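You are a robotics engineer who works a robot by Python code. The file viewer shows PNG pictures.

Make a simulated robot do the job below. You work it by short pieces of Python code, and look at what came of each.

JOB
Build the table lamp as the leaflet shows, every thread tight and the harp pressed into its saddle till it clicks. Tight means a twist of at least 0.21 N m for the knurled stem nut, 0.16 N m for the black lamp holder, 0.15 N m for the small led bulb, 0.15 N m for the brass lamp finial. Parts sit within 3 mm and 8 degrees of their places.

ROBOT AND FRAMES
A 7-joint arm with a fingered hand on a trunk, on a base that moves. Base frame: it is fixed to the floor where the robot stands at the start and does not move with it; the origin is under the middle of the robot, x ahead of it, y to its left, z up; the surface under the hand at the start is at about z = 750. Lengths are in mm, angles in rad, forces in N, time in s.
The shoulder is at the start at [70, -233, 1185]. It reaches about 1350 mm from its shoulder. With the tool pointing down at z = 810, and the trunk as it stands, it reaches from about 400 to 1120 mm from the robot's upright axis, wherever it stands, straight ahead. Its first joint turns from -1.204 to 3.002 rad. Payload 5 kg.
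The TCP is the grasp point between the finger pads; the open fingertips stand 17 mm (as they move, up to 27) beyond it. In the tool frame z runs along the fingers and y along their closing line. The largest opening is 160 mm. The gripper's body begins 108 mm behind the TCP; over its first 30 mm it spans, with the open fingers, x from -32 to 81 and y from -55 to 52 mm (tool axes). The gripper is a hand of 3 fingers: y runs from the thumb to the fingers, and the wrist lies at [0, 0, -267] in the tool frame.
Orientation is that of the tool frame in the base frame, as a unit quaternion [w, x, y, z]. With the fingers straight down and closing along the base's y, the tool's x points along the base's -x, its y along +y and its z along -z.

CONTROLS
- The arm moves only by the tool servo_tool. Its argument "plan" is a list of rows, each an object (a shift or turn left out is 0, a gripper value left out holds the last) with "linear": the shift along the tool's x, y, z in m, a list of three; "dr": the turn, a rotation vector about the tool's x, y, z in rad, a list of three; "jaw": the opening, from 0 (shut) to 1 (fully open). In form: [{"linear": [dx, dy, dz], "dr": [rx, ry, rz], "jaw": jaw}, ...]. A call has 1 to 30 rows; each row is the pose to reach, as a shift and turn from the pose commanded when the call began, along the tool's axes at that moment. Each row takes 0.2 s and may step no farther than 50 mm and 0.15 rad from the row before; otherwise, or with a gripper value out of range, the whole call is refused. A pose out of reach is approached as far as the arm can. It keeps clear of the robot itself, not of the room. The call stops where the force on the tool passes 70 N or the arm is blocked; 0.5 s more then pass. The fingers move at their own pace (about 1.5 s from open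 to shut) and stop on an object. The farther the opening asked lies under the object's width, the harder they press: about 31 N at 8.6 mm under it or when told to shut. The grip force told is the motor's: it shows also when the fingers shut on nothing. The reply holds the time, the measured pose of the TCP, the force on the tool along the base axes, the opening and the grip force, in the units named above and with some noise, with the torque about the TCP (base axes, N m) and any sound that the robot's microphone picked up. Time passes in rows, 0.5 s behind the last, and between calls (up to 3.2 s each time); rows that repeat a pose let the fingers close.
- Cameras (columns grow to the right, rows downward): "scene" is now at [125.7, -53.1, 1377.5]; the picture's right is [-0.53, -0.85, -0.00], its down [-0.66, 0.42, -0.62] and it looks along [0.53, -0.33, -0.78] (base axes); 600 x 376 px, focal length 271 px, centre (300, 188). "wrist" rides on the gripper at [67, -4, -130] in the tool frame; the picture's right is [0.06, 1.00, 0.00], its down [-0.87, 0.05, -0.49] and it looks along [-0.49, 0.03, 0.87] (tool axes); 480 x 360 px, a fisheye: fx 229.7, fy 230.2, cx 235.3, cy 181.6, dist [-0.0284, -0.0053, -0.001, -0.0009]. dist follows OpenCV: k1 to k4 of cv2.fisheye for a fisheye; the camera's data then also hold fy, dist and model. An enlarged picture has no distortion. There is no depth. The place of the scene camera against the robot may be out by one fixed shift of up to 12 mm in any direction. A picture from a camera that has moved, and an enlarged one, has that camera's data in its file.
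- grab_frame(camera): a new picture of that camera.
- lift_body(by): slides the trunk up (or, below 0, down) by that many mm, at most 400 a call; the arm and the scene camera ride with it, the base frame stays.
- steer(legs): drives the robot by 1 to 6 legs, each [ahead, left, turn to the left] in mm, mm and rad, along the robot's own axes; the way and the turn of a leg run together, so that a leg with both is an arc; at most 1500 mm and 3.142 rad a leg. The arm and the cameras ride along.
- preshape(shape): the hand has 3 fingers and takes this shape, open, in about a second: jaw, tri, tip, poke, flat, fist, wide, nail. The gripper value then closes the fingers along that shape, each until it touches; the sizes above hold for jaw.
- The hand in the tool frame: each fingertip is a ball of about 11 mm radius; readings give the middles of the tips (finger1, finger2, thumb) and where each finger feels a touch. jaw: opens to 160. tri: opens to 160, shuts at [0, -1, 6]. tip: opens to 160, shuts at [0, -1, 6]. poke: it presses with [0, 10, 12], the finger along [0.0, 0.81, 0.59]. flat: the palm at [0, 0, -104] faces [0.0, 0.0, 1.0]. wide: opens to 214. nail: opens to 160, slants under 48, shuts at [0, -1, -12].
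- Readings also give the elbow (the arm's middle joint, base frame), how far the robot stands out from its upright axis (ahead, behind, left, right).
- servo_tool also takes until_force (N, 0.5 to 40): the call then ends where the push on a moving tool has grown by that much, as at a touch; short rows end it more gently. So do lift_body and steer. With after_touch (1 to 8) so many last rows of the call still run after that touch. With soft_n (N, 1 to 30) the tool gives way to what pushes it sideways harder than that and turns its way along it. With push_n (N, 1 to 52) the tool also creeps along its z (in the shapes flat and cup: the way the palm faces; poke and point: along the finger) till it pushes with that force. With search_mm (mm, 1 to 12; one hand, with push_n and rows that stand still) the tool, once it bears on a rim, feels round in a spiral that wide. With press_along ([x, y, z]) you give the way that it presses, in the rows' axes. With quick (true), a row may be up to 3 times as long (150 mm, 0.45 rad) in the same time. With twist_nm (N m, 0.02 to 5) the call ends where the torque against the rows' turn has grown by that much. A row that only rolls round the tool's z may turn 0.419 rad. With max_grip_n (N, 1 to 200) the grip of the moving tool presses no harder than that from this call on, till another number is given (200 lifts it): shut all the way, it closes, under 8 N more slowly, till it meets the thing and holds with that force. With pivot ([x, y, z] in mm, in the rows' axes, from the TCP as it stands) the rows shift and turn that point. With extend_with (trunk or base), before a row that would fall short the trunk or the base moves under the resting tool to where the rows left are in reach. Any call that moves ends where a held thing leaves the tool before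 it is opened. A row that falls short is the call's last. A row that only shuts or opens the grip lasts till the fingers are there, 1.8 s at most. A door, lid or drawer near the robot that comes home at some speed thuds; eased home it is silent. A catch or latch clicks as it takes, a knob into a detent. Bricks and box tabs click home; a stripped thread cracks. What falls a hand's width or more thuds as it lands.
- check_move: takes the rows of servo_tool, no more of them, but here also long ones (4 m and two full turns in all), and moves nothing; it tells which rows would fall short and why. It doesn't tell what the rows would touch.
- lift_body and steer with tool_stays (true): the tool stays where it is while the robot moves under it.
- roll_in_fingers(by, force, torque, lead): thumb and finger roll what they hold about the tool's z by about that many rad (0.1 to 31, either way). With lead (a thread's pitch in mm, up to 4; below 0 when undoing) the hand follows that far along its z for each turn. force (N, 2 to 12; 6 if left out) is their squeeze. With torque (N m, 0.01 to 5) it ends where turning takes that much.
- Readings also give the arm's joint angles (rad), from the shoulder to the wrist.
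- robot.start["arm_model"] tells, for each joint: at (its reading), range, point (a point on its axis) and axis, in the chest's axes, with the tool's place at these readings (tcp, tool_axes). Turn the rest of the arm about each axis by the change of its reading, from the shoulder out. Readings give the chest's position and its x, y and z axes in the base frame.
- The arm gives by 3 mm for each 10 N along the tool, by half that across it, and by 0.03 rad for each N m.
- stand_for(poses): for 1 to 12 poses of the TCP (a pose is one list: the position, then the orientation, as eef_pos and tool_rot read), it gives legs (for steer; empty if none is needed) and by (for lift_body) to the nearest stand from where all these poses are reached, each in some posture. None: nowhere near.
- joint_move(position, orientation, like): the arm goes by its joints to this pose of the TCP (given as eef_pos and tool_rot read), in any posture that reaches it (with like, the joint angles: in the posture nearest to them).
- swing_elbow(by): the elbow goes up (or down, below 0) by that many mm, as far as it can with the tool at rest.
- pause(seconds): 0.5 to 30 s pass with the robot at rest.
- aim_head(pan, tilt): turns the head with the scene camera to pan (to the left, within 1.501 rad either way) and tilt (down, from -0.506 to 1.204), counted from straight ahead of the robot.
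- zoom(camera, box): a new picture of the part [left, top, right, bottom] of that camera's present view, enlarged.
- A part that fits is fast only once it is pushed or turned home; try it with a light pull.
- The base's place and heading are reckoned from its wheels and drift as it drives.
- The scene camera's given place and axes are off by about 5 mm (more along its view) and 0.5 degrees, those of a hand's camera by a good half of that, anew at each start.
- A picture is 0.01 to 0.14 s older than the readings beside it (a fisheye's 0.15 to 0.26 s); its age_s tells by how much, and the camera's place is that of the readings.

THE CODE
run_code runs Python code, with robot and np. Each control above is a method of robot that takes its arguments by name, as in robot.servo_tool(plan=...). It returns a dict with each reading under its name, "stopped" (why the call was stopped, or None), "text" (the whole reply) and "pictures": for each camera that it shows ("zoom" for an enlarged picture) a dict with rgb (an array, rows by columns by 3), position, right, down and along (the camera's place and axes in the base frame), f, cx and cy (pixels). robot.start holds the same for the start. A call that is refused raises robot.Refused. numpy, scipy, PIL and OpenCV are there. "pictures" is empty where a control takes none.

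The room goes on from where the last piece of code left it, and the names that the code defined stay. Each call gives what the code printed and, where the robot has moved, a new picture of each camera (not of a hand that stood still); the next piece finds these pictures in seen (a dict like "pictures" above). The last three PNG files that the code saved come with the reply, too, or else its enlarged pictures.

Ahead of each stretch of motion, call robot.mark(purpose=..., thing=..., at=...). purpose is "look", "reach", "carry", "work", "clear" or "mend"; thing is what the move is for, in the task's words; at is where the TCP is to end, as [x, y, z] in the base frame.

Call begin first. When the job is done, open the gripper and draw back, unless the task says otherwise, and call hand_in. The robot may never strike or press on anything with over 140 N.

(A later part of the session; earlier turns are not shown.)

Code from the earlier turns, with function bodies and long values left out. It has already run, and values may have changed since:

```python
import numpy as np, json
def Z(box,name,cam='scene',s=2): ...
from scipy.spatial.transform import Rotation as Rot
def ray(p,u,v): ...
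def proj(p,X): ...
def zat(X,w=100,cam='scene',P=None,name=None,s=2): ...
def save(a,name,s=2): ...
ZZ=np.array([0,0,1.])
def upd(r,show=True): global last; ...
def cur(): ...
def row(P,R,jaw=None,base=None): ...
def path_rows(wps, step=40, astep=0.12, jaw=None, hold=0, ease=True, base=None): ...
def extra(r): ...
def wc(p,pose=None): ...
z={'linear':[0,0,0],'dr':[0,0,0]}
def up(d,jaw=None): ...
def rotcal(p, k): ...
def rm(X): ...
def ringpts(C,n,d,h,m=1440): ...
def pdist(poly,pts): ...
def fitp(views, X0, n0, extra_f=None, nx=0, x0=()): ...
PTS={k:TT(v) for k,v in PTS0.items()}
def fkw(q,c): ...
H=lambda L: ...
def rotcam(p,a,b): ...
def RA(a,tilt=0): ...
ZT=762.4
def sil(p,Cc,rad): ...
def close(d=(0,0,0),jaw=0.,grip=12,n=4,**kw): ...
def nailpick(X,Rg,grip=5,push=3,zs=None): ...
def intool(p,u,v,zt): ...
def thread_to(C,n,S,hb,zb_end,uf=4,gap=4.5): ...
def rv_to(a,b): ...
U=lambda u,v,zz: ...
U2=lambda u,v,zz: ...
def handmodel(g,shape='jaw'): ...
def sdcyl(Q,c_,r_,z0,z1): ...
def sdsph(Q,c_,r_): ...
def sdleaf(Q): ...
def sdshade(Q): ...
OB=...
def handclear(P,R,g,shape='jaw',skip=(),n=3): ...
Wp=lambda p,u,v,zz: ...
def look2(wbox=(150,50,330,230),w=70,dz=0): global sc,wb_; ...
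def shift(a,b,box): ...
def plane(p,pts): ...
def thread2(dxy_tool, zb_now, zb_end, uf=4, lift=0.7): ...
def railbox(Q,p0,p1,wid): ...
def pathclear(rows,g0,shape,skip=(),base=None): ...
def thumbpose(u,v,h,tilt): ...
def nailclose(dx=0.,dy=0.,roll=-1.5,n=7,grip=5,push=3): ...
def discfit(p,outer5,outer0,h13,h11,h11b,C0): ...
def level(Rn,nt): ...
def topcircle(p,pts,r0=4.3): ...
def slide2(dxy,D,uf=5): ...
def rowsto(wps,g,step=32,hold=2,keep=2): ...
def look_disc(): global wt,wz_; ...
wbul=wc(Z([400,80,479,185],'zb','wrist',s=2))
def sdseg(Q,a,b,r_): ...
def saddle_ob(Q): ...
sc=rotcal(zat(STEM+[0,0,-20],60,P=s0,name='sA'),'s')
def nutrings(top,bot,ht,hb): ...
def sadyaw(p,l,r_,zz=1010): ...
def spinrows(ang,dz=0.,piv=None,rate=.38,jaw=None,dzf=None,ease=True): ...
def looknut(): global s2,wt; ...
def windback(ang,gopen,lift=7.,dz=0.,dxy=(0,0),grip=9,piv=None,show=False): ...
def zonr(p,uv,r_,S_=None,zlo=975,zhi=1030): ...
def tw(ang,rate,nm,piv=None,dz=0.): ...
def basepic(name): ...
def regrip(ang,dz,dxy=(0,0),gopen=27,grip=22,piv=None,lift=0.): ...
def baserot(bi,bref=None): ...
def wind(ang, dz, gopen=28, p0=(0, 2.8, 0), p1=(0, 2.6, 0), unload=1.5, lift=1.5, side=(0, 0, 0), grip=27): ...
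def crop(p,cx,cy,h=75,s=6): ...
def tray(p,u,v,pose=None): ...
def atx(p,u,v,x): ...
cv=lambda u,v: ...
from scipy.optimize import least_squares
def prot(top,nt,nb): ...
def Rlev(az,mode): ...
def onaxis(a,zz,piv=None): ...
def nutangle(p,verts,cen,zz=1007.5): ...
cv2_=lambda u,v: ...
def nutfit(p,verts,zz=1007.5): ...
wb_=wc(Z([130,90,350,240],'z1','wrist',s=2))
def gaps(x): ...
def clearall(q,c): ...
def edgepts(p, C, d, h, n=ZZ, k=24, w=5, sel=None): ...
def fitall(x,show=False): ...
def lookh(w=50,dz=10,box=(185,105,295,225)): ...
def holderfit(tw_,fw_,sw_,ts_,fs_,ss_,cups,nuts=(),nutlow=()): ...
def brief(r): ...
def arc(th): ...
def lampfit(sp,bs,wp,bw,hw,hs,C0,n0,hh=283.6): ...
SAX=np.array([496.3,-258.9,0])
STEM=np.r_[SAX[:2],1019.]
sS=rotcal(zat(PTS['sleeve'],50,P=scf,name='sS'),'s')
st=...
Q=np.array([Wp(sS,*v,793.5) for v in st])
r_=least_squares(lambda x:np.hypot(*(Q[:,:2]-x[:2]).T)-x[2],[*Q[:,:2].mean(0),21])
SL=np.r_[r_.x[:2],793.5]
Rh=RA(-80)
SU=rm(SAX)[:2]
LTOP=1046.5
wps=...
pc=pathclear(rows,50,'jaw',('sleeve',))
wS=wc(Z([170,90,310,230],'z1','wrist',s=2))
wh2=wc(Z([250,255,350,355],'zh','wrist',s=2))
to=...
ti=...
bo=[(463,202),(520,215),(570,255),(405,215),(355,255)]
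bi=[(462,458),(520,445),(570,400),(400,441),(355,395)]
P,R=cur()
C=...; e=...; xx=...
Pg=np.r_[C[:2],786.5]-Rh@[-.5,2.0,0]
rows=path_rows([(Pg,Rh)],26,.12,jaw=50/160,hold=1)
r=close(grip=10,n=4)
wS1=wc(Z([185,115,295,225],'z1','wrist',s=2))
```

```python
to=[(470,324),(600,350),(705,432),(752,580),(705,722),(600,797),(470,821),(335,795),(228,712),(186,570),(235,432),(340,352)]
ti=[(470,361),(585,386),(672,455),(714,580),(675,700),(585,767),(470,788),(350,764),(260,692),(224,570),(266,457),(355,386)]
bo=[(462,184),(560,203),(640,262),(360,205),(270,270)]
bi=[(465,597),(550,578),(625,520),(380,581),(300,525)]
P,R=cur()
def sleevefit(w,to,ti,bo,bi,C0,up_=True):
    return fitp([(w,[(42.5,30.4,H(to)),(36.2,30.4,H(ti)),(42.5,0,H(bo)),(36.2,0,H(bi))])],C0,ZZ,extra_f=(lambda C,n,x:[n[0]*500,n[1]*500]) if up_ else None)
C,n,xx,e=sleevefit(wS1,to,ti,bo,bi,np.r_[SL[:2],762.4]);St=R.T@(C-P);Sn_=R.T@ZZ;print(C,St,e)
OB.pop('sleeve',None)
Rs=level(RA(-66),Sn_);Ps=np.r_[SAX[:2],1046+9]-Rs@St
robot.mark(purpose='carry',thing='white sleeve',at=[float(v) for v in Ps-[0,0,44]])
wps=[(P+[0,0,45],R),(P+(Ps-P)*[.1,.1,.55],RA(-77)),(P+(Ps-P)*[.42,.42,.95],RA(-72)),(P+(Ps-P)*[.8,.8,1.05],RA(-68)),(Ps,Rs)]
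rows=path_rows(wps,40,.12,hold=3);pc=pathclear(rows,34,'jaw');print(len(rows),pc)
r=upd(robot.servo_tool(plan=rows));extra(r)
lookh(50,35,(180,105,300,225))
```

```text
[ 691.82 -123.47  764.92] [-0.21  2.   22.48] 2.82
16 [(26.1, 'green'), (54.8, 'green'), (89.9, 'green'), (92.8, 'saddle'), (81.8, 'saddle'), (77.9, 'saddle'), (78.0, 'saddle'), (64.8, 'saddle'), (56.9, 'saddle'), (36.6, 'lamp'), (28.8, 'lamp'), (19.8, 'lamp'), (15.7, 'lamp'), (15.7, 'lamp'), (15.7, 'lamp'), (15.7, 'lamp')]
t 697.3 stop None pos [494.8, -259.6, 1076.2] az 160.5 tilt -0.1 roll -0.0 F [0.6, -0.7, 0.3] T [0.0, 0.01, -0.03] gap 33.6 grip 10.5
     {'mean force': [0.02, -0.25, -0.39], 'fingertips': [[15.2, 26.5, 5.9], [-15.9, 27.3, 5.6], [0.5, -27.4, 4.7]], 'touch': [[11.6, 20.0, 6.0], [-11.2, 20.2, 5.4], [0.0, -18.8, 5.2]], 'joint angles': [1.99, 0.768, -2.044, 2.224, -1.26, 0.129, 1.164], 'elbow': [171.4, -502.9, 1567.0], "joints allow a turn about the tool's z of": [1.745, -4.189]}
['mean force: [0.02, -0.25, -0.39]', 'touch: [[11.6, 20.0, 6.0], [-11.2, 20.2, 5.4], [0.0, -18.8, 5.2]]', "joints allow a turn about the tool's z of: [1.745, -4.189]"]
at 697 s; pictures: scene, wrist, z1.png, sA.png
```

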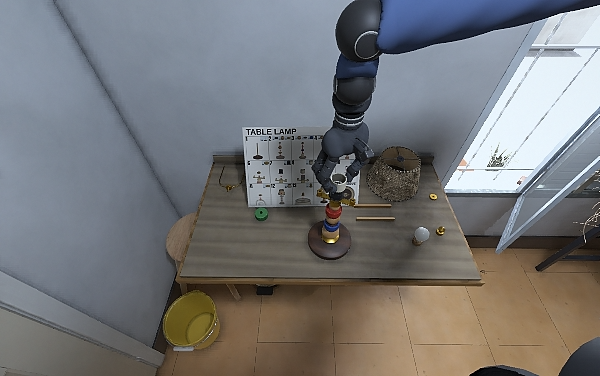

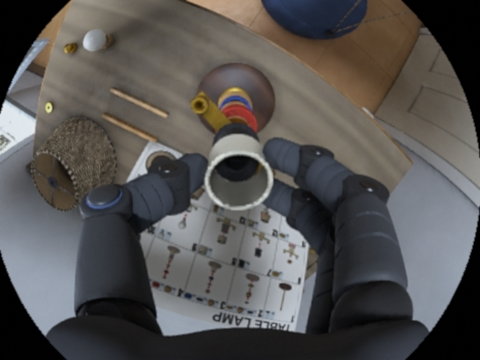

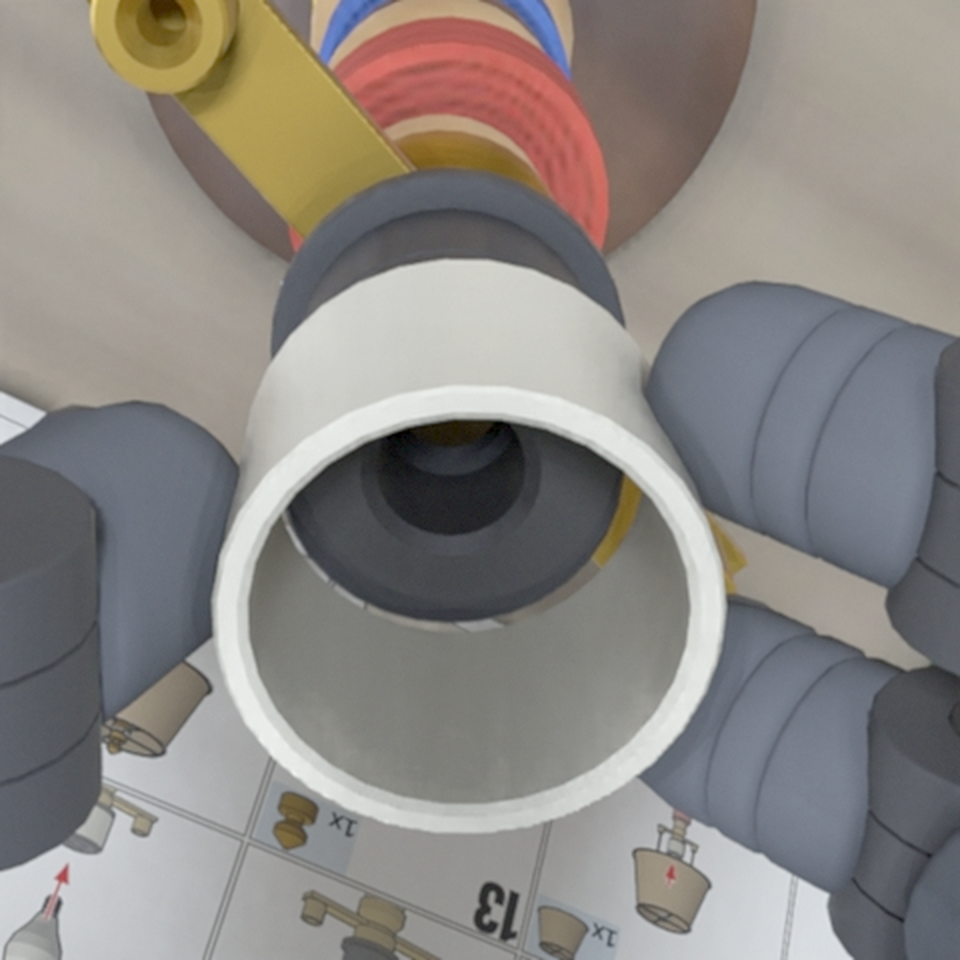

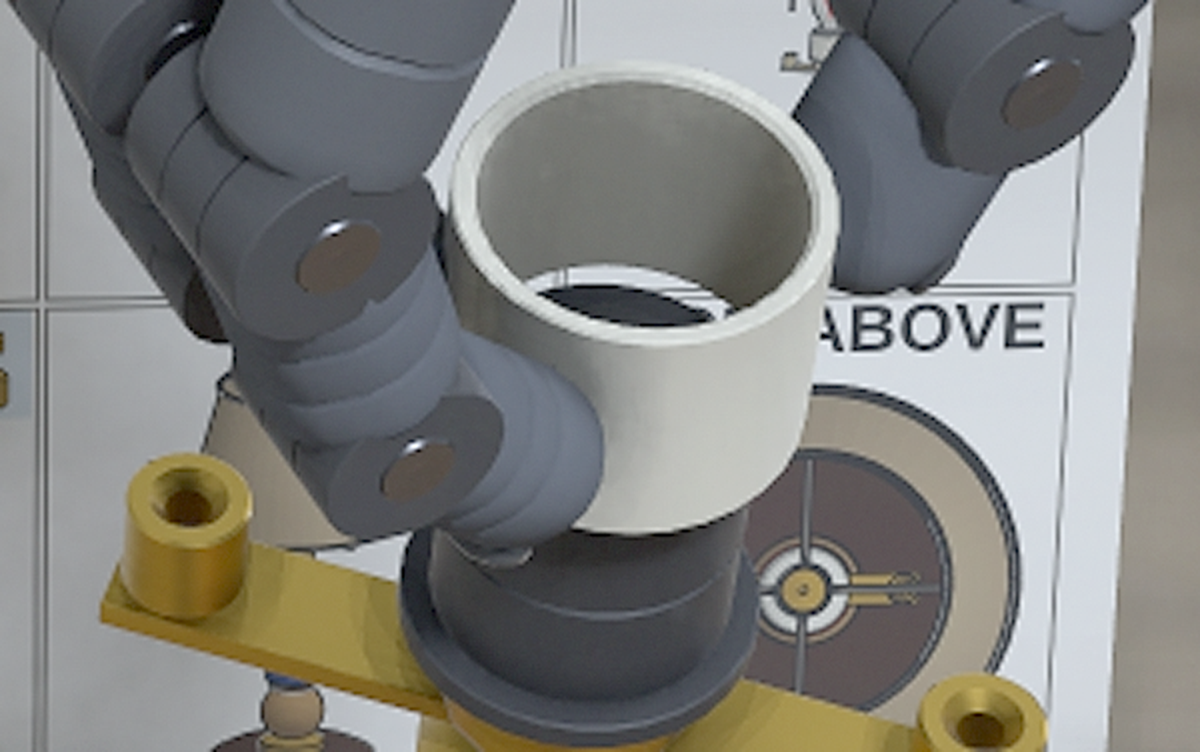

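```python
P,R=cur()
W=dict(to=[(470,384),(590,407),(683,480),(726,610),(685,735),(590,808),(470,832),(348,806),(250,732),(212,605),(258,480),(352,409)],
 ti=[(470,418),(575,440),(655,503),(692,610),(655,718),(575,780),(470,800),(362,778),(280,712),(248,605),(286,505),(368,441)],
 bo=[(462,258),(550,276),(620,325),(370,276),(290,335)],bi=[(465,631),(540,616),(600,567),(385,615),(315,570)],
 ht=[(455,621),(530,604),(590,556),(622,480),(380,607),(315,556),(288,512)],hf=[(450,168),(530,187),(595,245),(621,310),(365,192),(300,250),(273,330)],hh=[(451,534),(505,512),(525,467),(400,515),(378,467)])
S_=dict(to=[(450,195),(480,118),(560,70),(640,60),(740,82),(815,140),(840,215),(812,285),(745,333),(655,347),(560,330),(480,272)],
 bo=[(590,529),(650,534),(720,520),(775,482)],bi=[(530,280),(580,265),(640,268),(700,288)],ht=[(545,292),(590,284),(650,290),(705,312)],
 hs=[(470,570),(530,605),(600,617),(670,608),(720,580)],hf=[(400,590),(420,655),(490,718),(590,741),(670,728),(735,680),(757,620)])
def f(x):
    n_=np.r_[x[3],x[4],1.];n_/=np.linalg.norm(n_);Cc=x[:3];S=np.r_[x[5:7],x[9]];s_=rotcam(sc,x[7],x[8]);out=[]
    G=dict(to=(Cc,n_,42.5,x[10]),ti=(Cc,n_,36.2,x[10]),bo=(Cc,n_,42.5,0),bi=(Cc,n_,36.2,0),ht=(S,ZZ,34.3,38),hf=(S,ZZ,42.3,3),hh=(S,ZZ,14.6,36.2),hs=(S,ZZ,34.3,19.3))
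    for p,Dd in((wb_,W),(s_,S_)):
        for k,pts in Dd.items():
            g=G[k] if not(k=='hf' and p is s_) else (S,ZZ,42.3,0)
            out+=pdist(proj(p,ringpts(*g,360)),np.array(H(pts)))
    return out+[x[7]*.02,x[8]*.02]
rr=least_squares(f,np.r_[P+R@St,0,0,SAX[:2],0,0,1009,30.4],x_scale=np.r_[1,1,1,.02,.02,1,1,1,1,1,1]);x=rr.x
print(np.abs(rr.fun).max(),'sleeve',x[:3].round(2),(x[3:5]*100).round(1),'holder',x[5:7].round(2),x[9].round(1),x[7:9].round(1),x[10])
print('sleeve in tool',R.T@(x[:3]-P),'holder top in tool',R.T@(np.r_[x[5:7],x[9]+38]-P))
```

```text
4.134545373108421 sleeve [ 495.97 -258.11 1052.8 ] [-0.1  1.5] holder [ 497.9 -259.5] 1010.9 [-0.3 -3.1] 30.887778811774496
sleeve in tool [-0.66  1.8  23.4 ] holder top in tool [-2.94  1.13 27.3 ]
at 697 s; pictures: none, as the robot has not moved
```

```python
P,R=cur();d=R@np.array([-2.0,-.7,0]);d[2]=0
rows=[row(P+d-[0,0,k],R) for k in (0,1,3,5,8,13,19,25,31,35,38,40,42)]
r=upd(robot.servo_tool(plan=rows,until_force=3));extra(r)
print('went down',P[2]-cur()[0][2])
lookh(50,10,(180,105,300,225))
```

```text
t 700.5 stop stopped in row 13: the force on the tool changed by as much as was asked; the commanded pose now lies on the row's line, as far along as the tool got pos [496.8, -262.0, 1040.3] az 160.5 tilt -0.1 roll -0.0 F [-0.8, 1.2, 2.1] T [0.03, -0.06, 0.01] gap 33.9 grip 10.0
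     {'fingertips': [[15.2, 26.5, 5.9], [-15.9, 27.3, 5.6], [0.5, -27.4, 4.7]], 'touch': [[10.4, 19.3, 5.6], [-11.3, 19.6, 6.0], [-0.5, -18.8, 4.4]], 'joint angles': [1.934, 0.761, -2.07, 2.203, -1.229, 0.068, 1.148], 'elbow': [183.5, -507.0, 1545.7], "joints allow a turn about the tool's z of": [1.745, -4.189], 'stopped in row 13': "the force on the tool changed by as much as was asked; the commanded pose now lies on the row's line, as far along as the tool got"}
['touch: [[10.4, 19.3, 5.6], [-11.3, 19.6, 6.0], [-0.5, -18.8, 4.4]]', "joints allow a turn about the tool's z of: [1.745, -4.189]", "stopped in row 13: the force on the tool changed by as much as was asked; the commanded pose now lies on the row's line, as far along as the tool got"]
went down 35.90000000000009
at 701 s; pictures: scene, wrist, z1.png, sA.png
```

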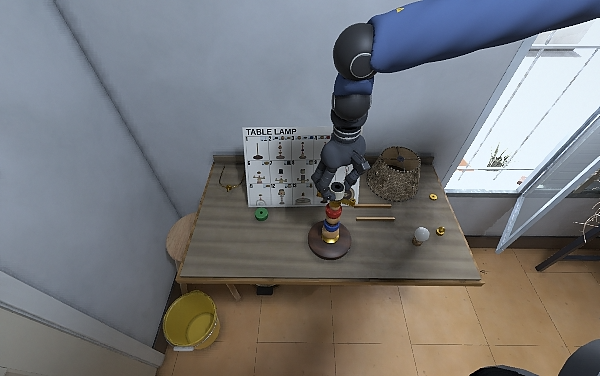

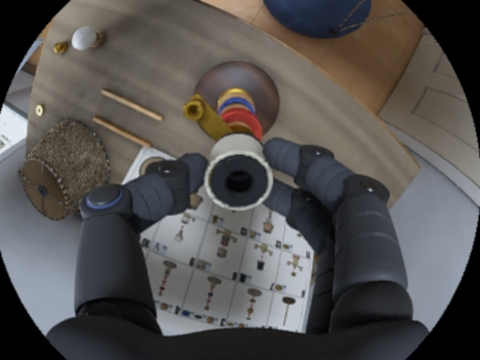

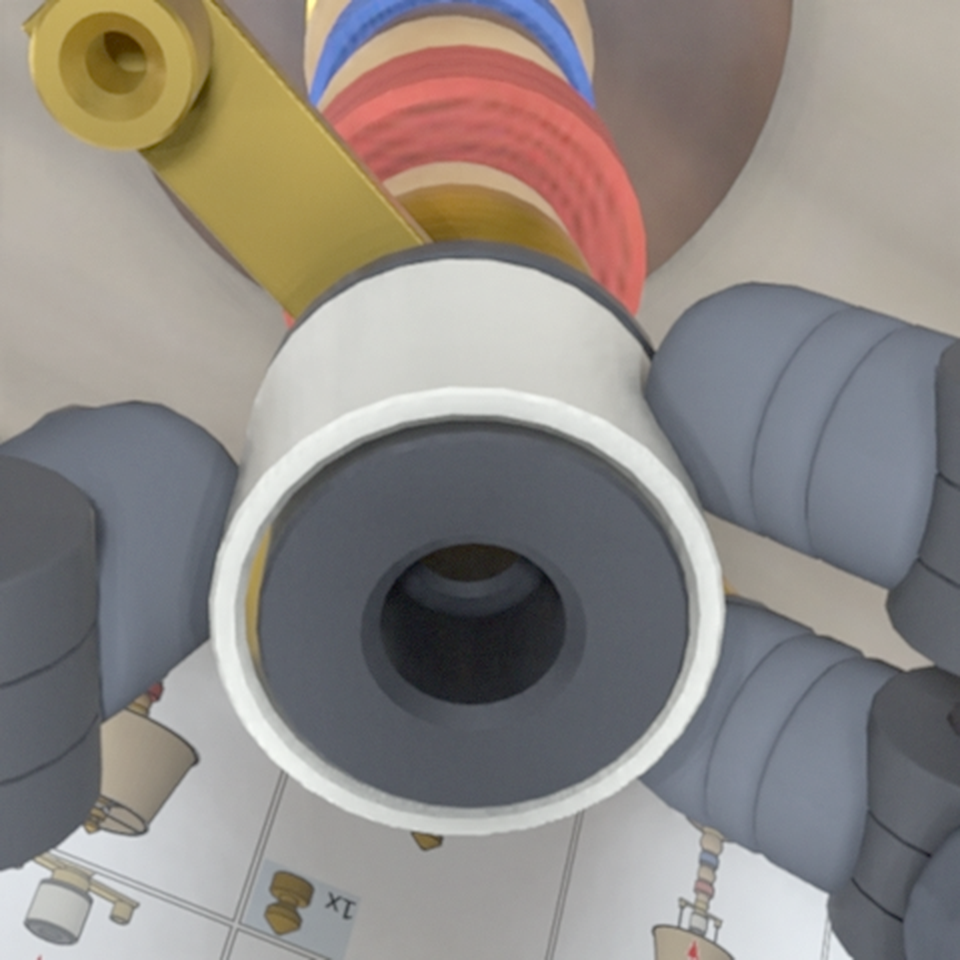

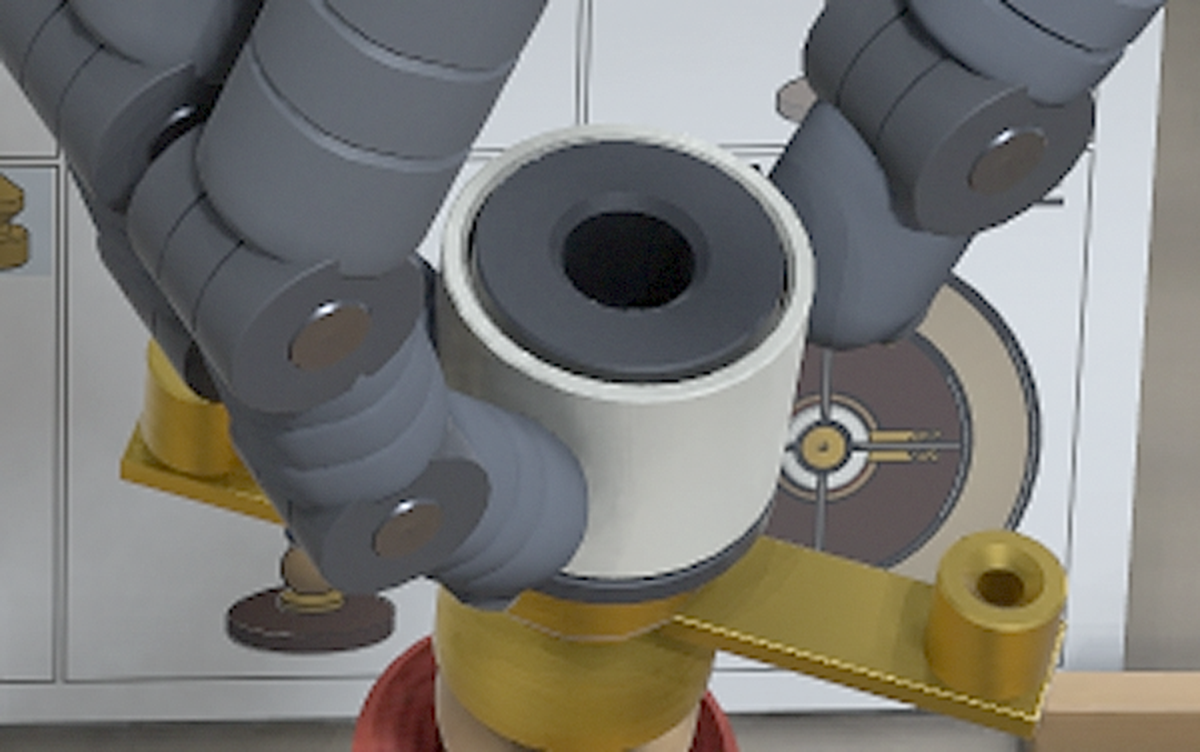

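```python
scf=rotcal(robot.grab_frame(camera='scene')['pictures']['scene'],'s')
sb=rotcal(zat(PTS['bulb']-[0,0,12],50,P=scf,name='sS'),'s')
save(np.clip((wbul['rgb']/255.)**.8*260,0,255),'wb',2)
```

```text
at 701 s; pictures: sS.png, wb.png
```

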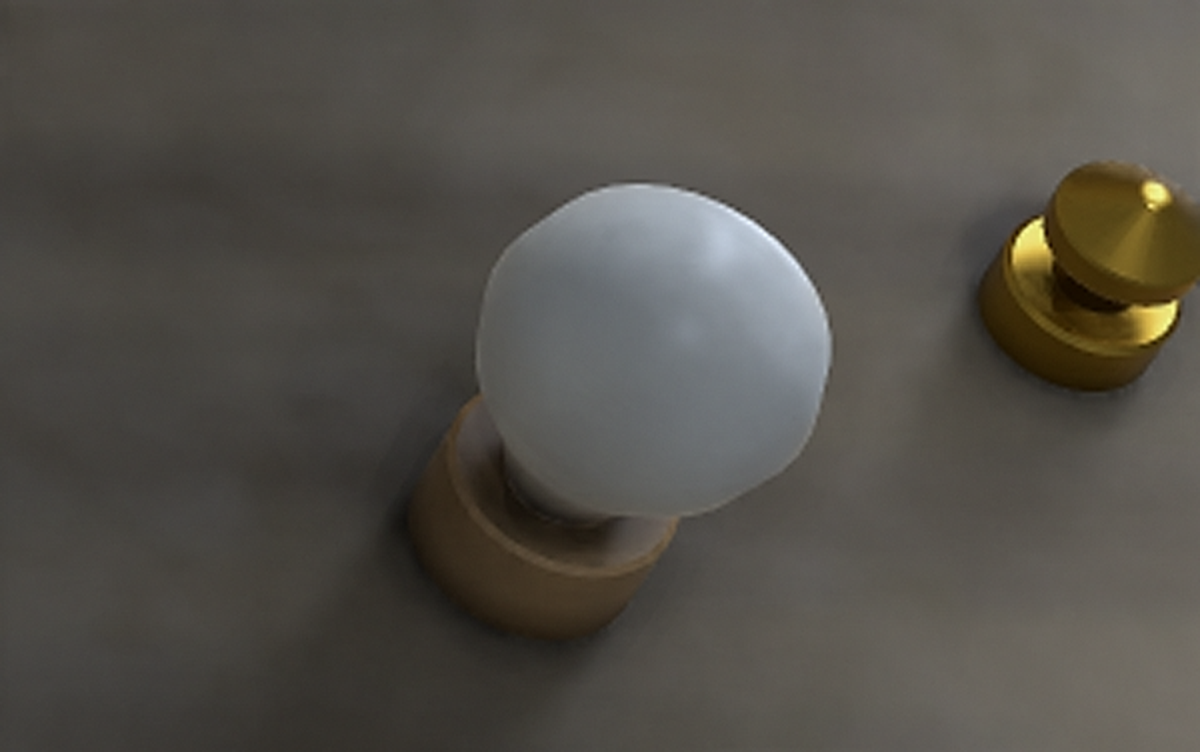

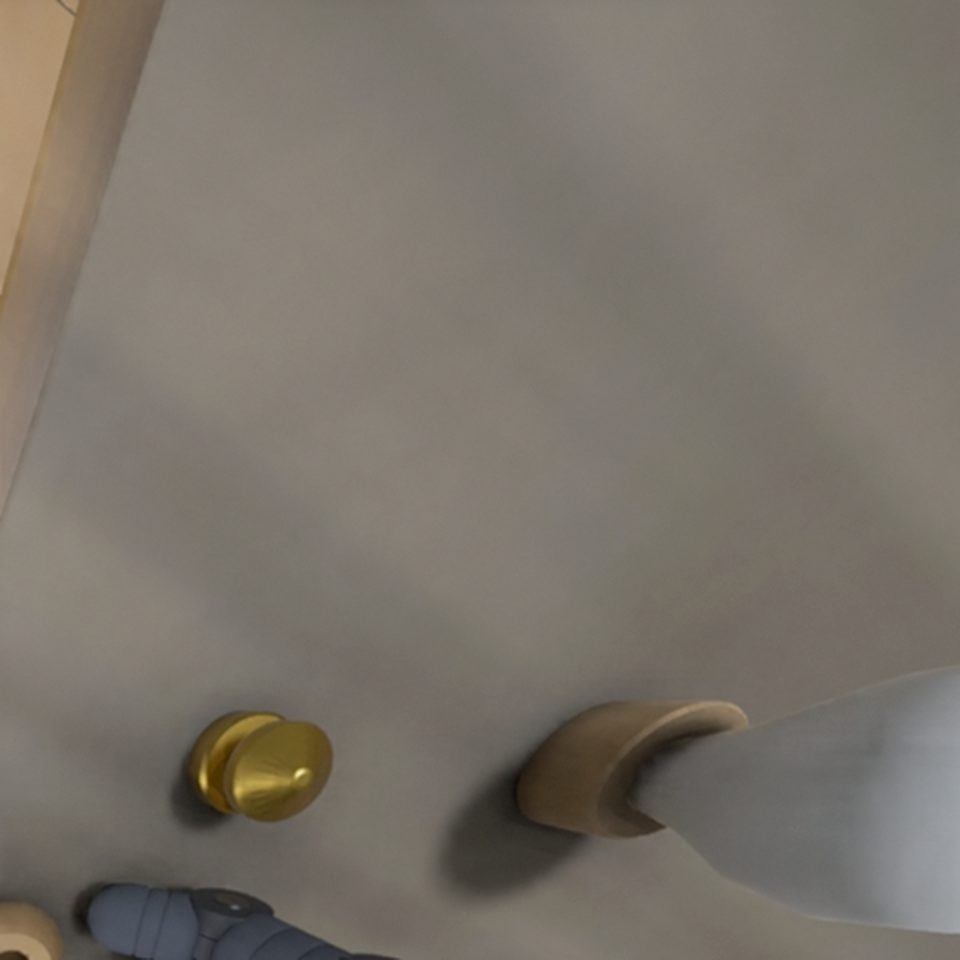

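```python
gl=[(476,345),(492,270),(560,210),(635,183),(720,205),(795,262),(831,345),(812,425),(785,472),(700,513),(600,513),(520,455)]
o,d=ray(sb,*(np.mean([(476,345),(831,345)],0)*[1,0]+[0,350])/2-.25);BU=o+d*(817-o[2])/d[2];print(BU,PTS['bulb'])
P,R=cur()
robot.mark(purpose='clear',thing='white sleeve',at=[float(v) for v in P+[0,0,40]])
r=upd(robot.servo_tool(plan=[dict(z,jaw=46/160),dict(up(12),jaw=52/160),dict(up(38),jaw=58/160)]));extra(r)
P,R=cur();assert P[2]>1070
lookh(50,15,(180,85,300,205));wsl=wb_;ssl=sc;POSE_SL=cur()
Rh=RA(-10);Pg=np.r_[BU[:2]*.5+PTS['bulb'][:2]*.5,822]-Rh@[0,2.,0]
robot.mark(purpose='reach',thing='small led bulb',at=[float(v) for v in Pg])
wps=[(P*[.74,.74,1]+Pg*[.26,.26,0],RA(-53)),(P*[.35,.35,0]+Pg*[.65,.65,0]+[0,0,1030],RA(-30)),(Pg+[0,0,125]+(P-Pg)*[.04,.04,0],RA(-12)),(Pg+[0,0,60],Rh)]
rows=rowsto(wps,64,step=42,hold=2,keep=0);pc=pathclear(rows,58,'jaw',('bulb',));print(len(rows),pc)
assert min(p_[0] for p_ in pc)>10
r=upd(robot.servo_tool(plan=rows));extra(r)
wb0=wc(Z([170,80,310,220],'z1','wrist',s=2))
scf=rotcal(robot.grab_frame(camera='scene')['pictures']['scene'],'s')
p9=Z([312,160,342,186],'lf1',s=2)
sL=rotcal(zat(STEM+[0,0,15],50,P=scf,name='sA'),'s')
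```

```text
[ 275.96 -472.26  817.  ] [ 279.79 -472.72  817.  ]
t 702.6 stop None pos [497.2, -260.9, 1076.1] az 160.5 tilt 0.0 roll -0.1 F [-0.5, -0.8, -0.1] T [-0.01, 0.0, -0.01] gap 57.4 grip 0.0
     {'fingertips': [[14.9, 39.1, 5.4], [-14.9, 39.0, 6.1], [0.0, -41.2, 5.3]], 'joint angles': [1.981, 0.77, -2.035, 2.217, -1.267, 0.129, 1.157], 'elbow': [172.0, -502.7, 1565.2], "joints allow a turn about the tool's z of": [1.745, -4.189]}
["joints allow a turn about the tool's z of: [1.745, -4.189]"]
14 [(13.2, 'lamp'), (13.3, 'lamp'), (31.0, 'lamp'), (51.3, 'saddle'), (69.6, 'saddle'), (97.5, 'saddle'), (130.1, 'saddle'), (164.1, 'saddle'), (158.4, 'shade'), (129.6, 'finial'), (101.6, 'finial'), (92.3, 'finial'), (92.3, 'finial'), (92.3, 'finial')]
t 705.6 stop None pos [277.3, -474.3, 882.5] az 216.0 tilt 0.1 roll -0.1 F [0.2, 0.3, 0.0] T [-0.01, 0.0, 0.01] gap 63.2 grip 0.0
     {'mean force': [0.39, 0.04, -0.56], 'fingertips': [[14.8, 42.2, 6.8], [-13.9, 42.3, 6.2], [-0.3, -43.2, 4.8]], 'joint angles': [1.813, 1.297, -2.274, 2.066, -1.122, -0.164, -0.496], 'elbow': [-102.1, -525.4, 1434.2], "joints allow a turn about the tool's z of": [3.491, -2.443]}
['mean force: [0.39, 0.04, -0.56]', "joints allow a turn about the tool's z of: [3.491, -2.443]"]
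at 706 s; pictures: scene, wrist, z1.png, lf1.png, sA.png
```

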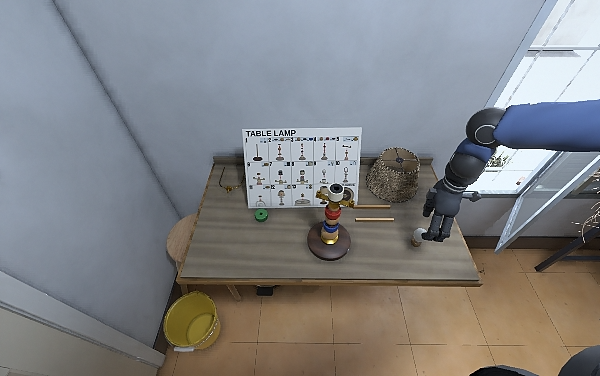

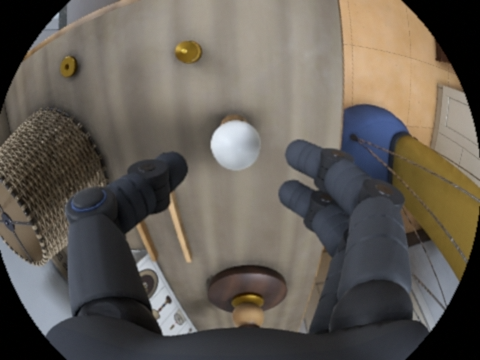

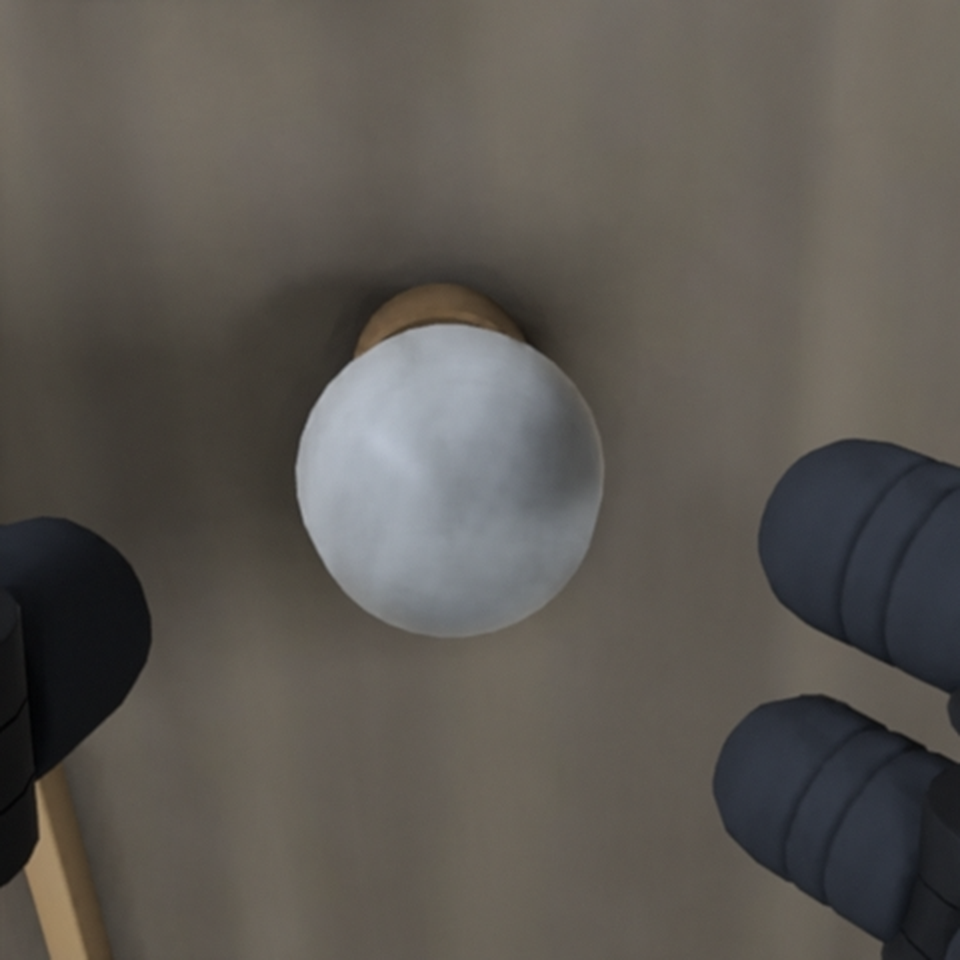

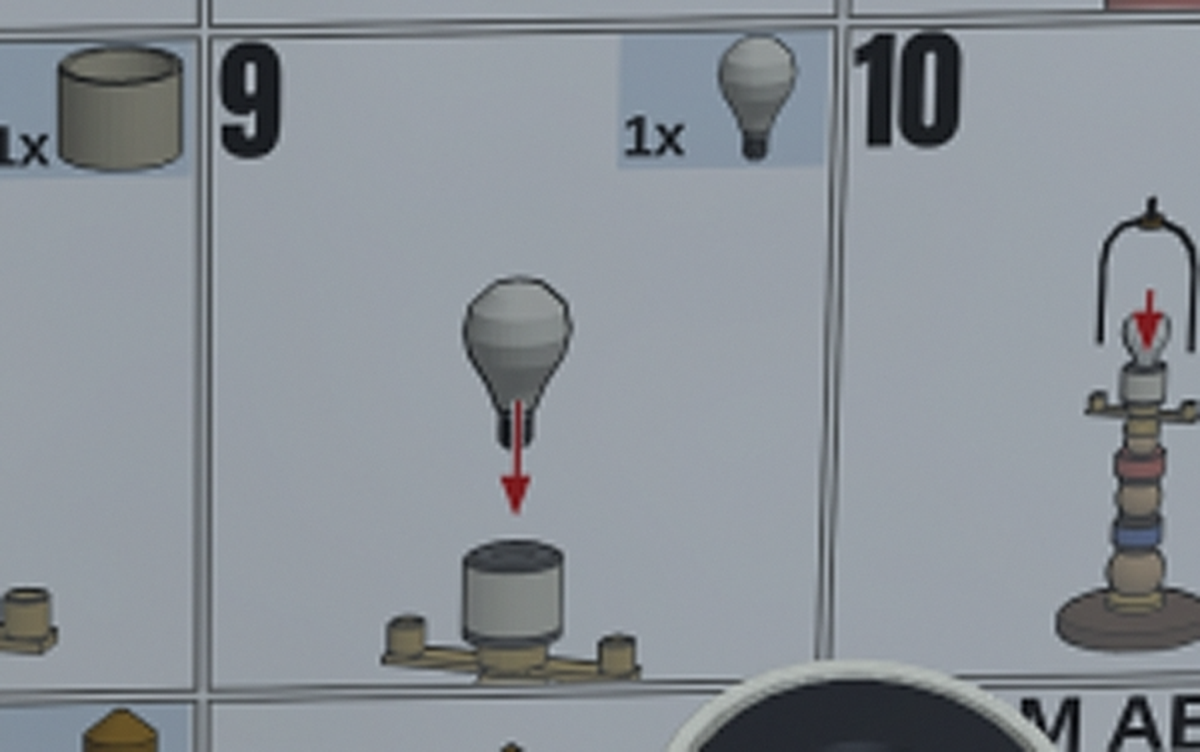

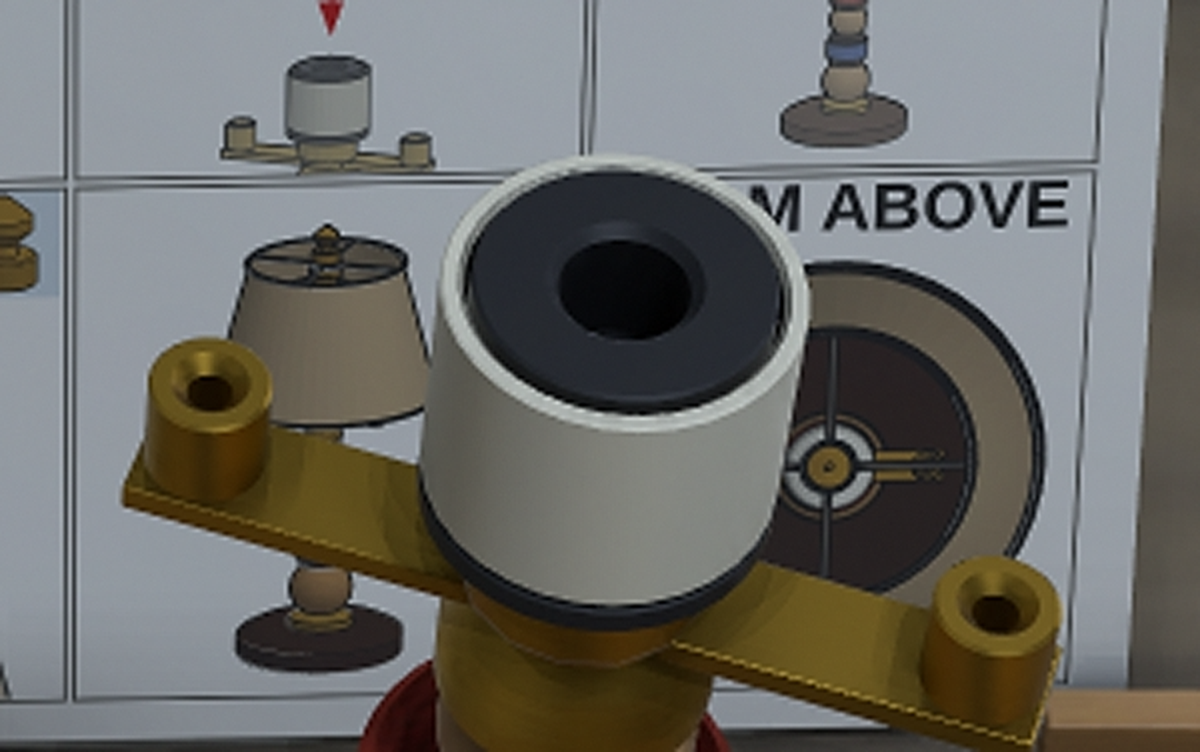

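```python
P,R=cur()
gw=[(445,323),(510,336),(570,380),(598,435),(604,472),(590,535),(555,595),(505,627),(450,637),(390,624),(340,588),(305,525),(296,470),(310,412),(355,360)]
stw=[(440,283),(485,297),(520,335),(395,297),(360,340)]
sts=[(410,515),(430,570),(480,615),(550,638),(600,632)]
stt=[(447,445),(470,510),(530,560),(590,577),(645,562),(675,525)]
def ballfit(p,pts,X,rad):return pdist(proj(p,sil(p,X,rad)),np.array(H(pts)))
def f(x):
    X=x[:3];s_=rotcam(sb,x[5],x[6]);Sx=np.r_[x[7:9],762.4]
    return ballfit(wb0,gw,X,x[3])+ballfit(s_,gl,X,x[3])+pdist(proj(wb0,ringpts(Sx,ZZ,x[4],0,360)),np.array(H(stw)))+pdist(proj(s_,ringpts(Sx,ZZ,x[4],0,360)),np.array(H(sts)))+pdist(proj(s_,ringpts(Sx,ZZ,x[4],x[9],360)),np.array(H(stt)))+[x[5]*.2,x[6]*.2]
rr=least_squares(f,[277,-472,817,22.5,33,0,0,277,-472,18]);x=rr.x;print(x.round(1),np.abs(rr.fun).max())
print(R.T@(x[:3]-P),R.T@(np.r_[x[7:9],762.4]-P))
```

```text
[ 279.9 -471.5  816.7   22.5   31.8    2.1   -3.2  280.8 -472.9   17.7] 3.033221958782943
[-3.69  0.86 65.76] [ -3.56  -0.62 120.11]
at 706 s; pictures: none, as the robot has not moved
```

```python
BU=x[:3].copy();Pg=np.r_[BU[:2],821.3]-Rh@[-.5,1.9,0]
rows=path_rows([(Pg+[0,0,30],Rh),(Pg,Rh)],26,.12,jaw=53/160,hold=1);rows[0]['jaw']=60/160;rows[1]['jaw']=56/160
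r=upd(robot.servo_tool(plan=rows));extra(r)
r=close(grip=10,n=4);extra(r)
wb1=wc(Z([180,105,300,225],'z1','wrist',s=2))
sb1=rotcal(zat(BU-[0,0,10],60,P=rotcal(robot.grab_frame(camera='scene')['pictures']['scene'],'s'),name='sS'),'s')
```

```text
t 707.0 stop None pos [281.9, -474.2, 822.9] az 216.5 tilt 0.1 roll 0.2 F [0.0, 1.4, -1.3] T [-0.01, 0.0, 0.01] gap 54.0 grip 0.1
     {'fingertips': [[14.9, 36.9, 6.1], [-15.1, 37.0, 6.8], [-0.5, -38.0, 4.9]], 'joint angles': [1.681, 1.262, -2.227, 2.011, -1.052, -0.197, -0.531], 'elbow': [-81.9, -527.4, 1402.8], "joints allow a turn about the tool's z of": [3.491, -2.443]}
["joints allow a turn about the tool's z of: [3.491, -2.443]"]
t 708.9 stop None pos [282.1, -474.3, 822.8] az 216.5 tilt 0.1 roll 0.1 F [1.1, -1.1, -1.0] T [-0.04, 0.0, -0.02] gap 37.8 grip 10.4
     {'mean force': [0.24, -0.24, -0.02], 'fingertips': [[15.6, 28.7, 6.4], [-14.8, 29.0, 6.1], [0.5, -30.4, 4.1]], 'touch': [[10.0, 21.4, 4.1], [-9.6, 22.5, 3.3], [-0.2, -21.3, 6.4]], 'joint angles': [1.681, 1.264, -2.227, 2.012, -1.052, -0.199, -0.531], 'elbow': [-81.9, -527.4, 1402.8], "joints allow a turn about the tool's z of": [3.491, -2.443]}
['mean force: [0.24, -0.24, -0.02]', 'touch: [[10.0, 21.4, 4.1], [-9.6, 22.5, 3.3], [-0.2, -21.3, 6.4]]', "joints allow a turn about the tool's z of: [3.491, -2.443]"]
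at 709 s; pictures: scene, wrist, z1.png, sS.png
```

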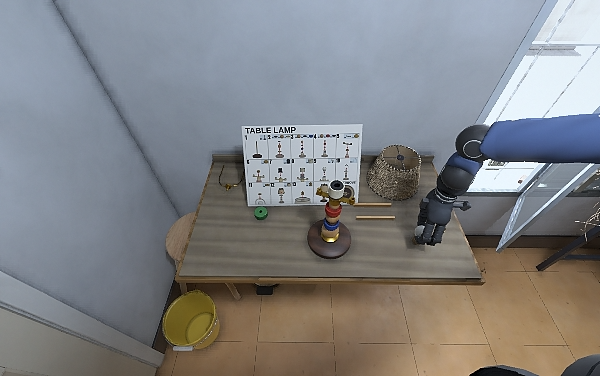

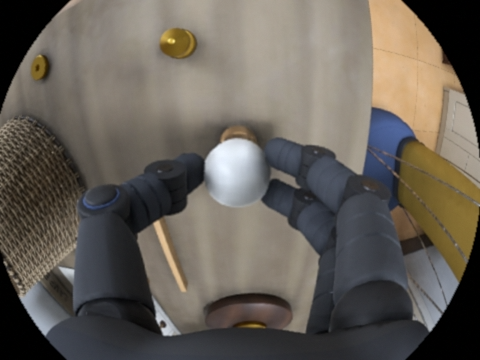

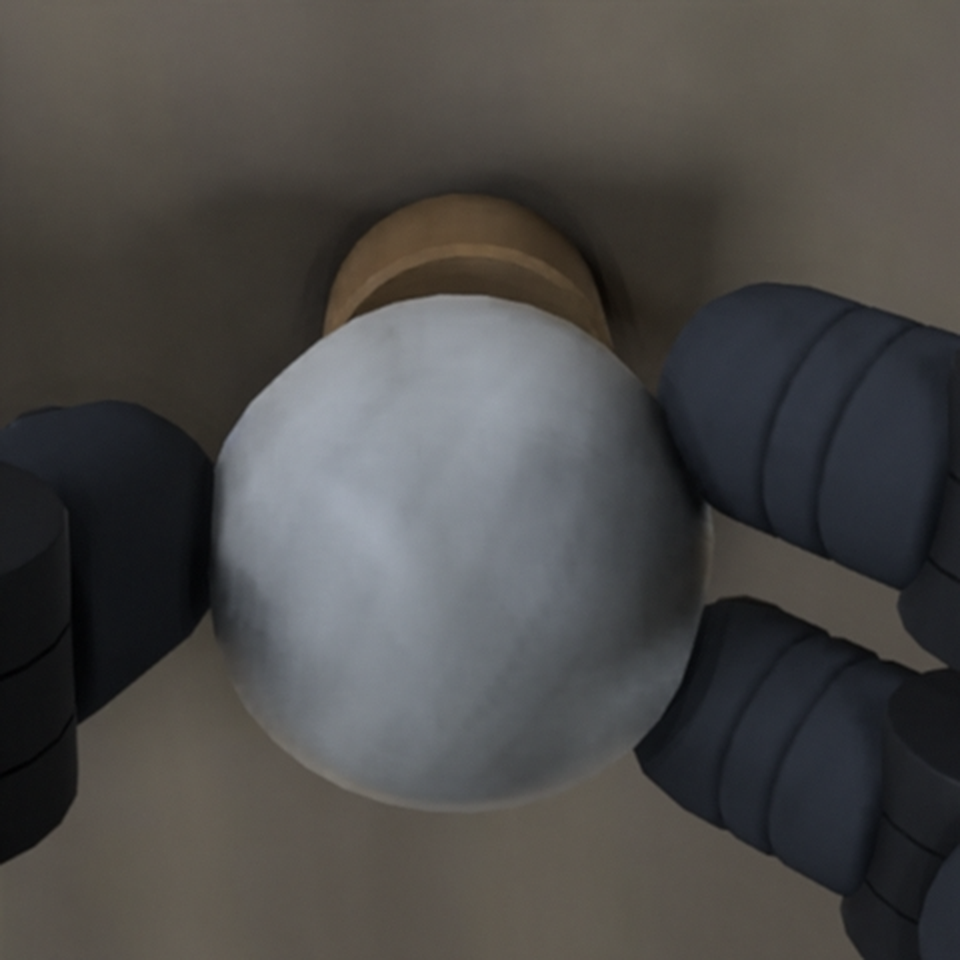

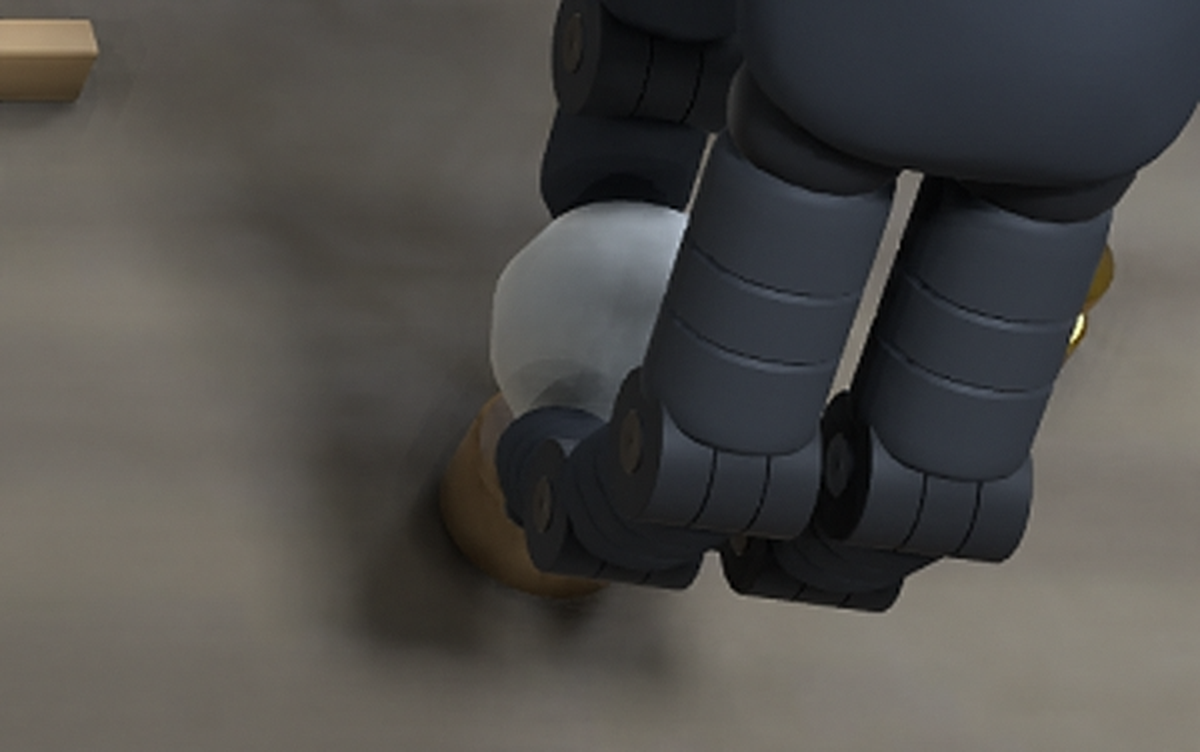

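```python
P,R=cur();OB.pop('bulb',None)
OB['bulbstand']=lambda Q:sdcyl(Q,np.array([781.,164.]),17,ZT,781)
SAX=np.array([497.3,-259.0,0]);STEM=np.r_[SAX[:2],1019.]
Rs=RA(118);Ps=np.r_[SAX[:2],1128]-Rs@[-.5,1.5,0]
robot.mark(purpose='carry',thing='small led bulb',at=[float(v) for v in Ps-[0,0,30]])
rows=[row(P+[0,0,k],R) for k in (3,10,22,40)]
wps=[(P+(Ps-P)*[.08,.08,.45],RA(15)),(P+(Ps-P)*[.4,.4,.92],RA(60)),(P+(Ps-P)*[.8,.8,1.03],RA(102)),(Ps,Rs)]
more=path_rows(wps,36,.13,hold=3,base=(P+[0,0,40],R),ease=True)
for rw in more:
    Pn=P+[0,0,40]+R@np.array(rw['linear'])*1000;rows.append(row(Pn,R@Rot.from_rotvec(rw['dr']).as_matrix()))
print(len(rows),[np.round(R@np.array(rw['linear'])*1000+P).tolist() for rw in rows[::2]])
r=upd(robot.servo_tool(plan=rows));extra(r)
lookh(56,65,(180,85,300,225))
```

```text
26 [[282.0, -474.0, 826.0], [282.0, -474.0, 845.0], [284.0, -472.0, 879.0], [294.0, -463.0, 937.0], [308.0, -448.0, 990.0], [329.0, -427.0, 1045.0], [354.0, -402.0, 1089.0], [380.0, -376.0, 1112.0], [409.0, -347.0, 1127.0], [440.0, -316.0, 1136.0], [476.0, -280.0, 1134.0], [498.0, -258.0, 1128.0], [498.0, -258.0, 1128.0]]
t 714.2 stop None pos [499.2, -256.2, 1125.6] az 344.1 tilt 0.1 roll -0.1 F [0.2, -0.2, -0.4] T [0.0, 0.0, -0.01] gap 37.8 grip 9.8
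     {'mean force': [0.45, -0.09, -0.26], 'fingertips': [[15.5, 26.2, 6.0], [-14.9, 28.6, 6.3], [0.5, -30.4, 4.1]], 'touch': [[10.0, 20.9, 3.2], [-10.1, 21.7, 3.7], [0.0, -20.8, 6.5]], 'joint angles': [2.11, 0.752, -2.065, 2.229, -1.253, 0.237, -2.026], 'elbow': [163.4, -486.3, 1607.3], "joints allow a turn about the tool's z of": [5.061, -0.873]}
['mean force: [0.45, -0.09, -0.26]', 'touch: [[10.0, 20.9, 3.2], [-10.1, 21.7, 3.7], [0.0, -20.8, 6.5]]', "joints allow a turn about the tool's z of: [5.061, -0.873]"]
at 714 s; pictures: scene, wrist, z1.png, sA.png
```

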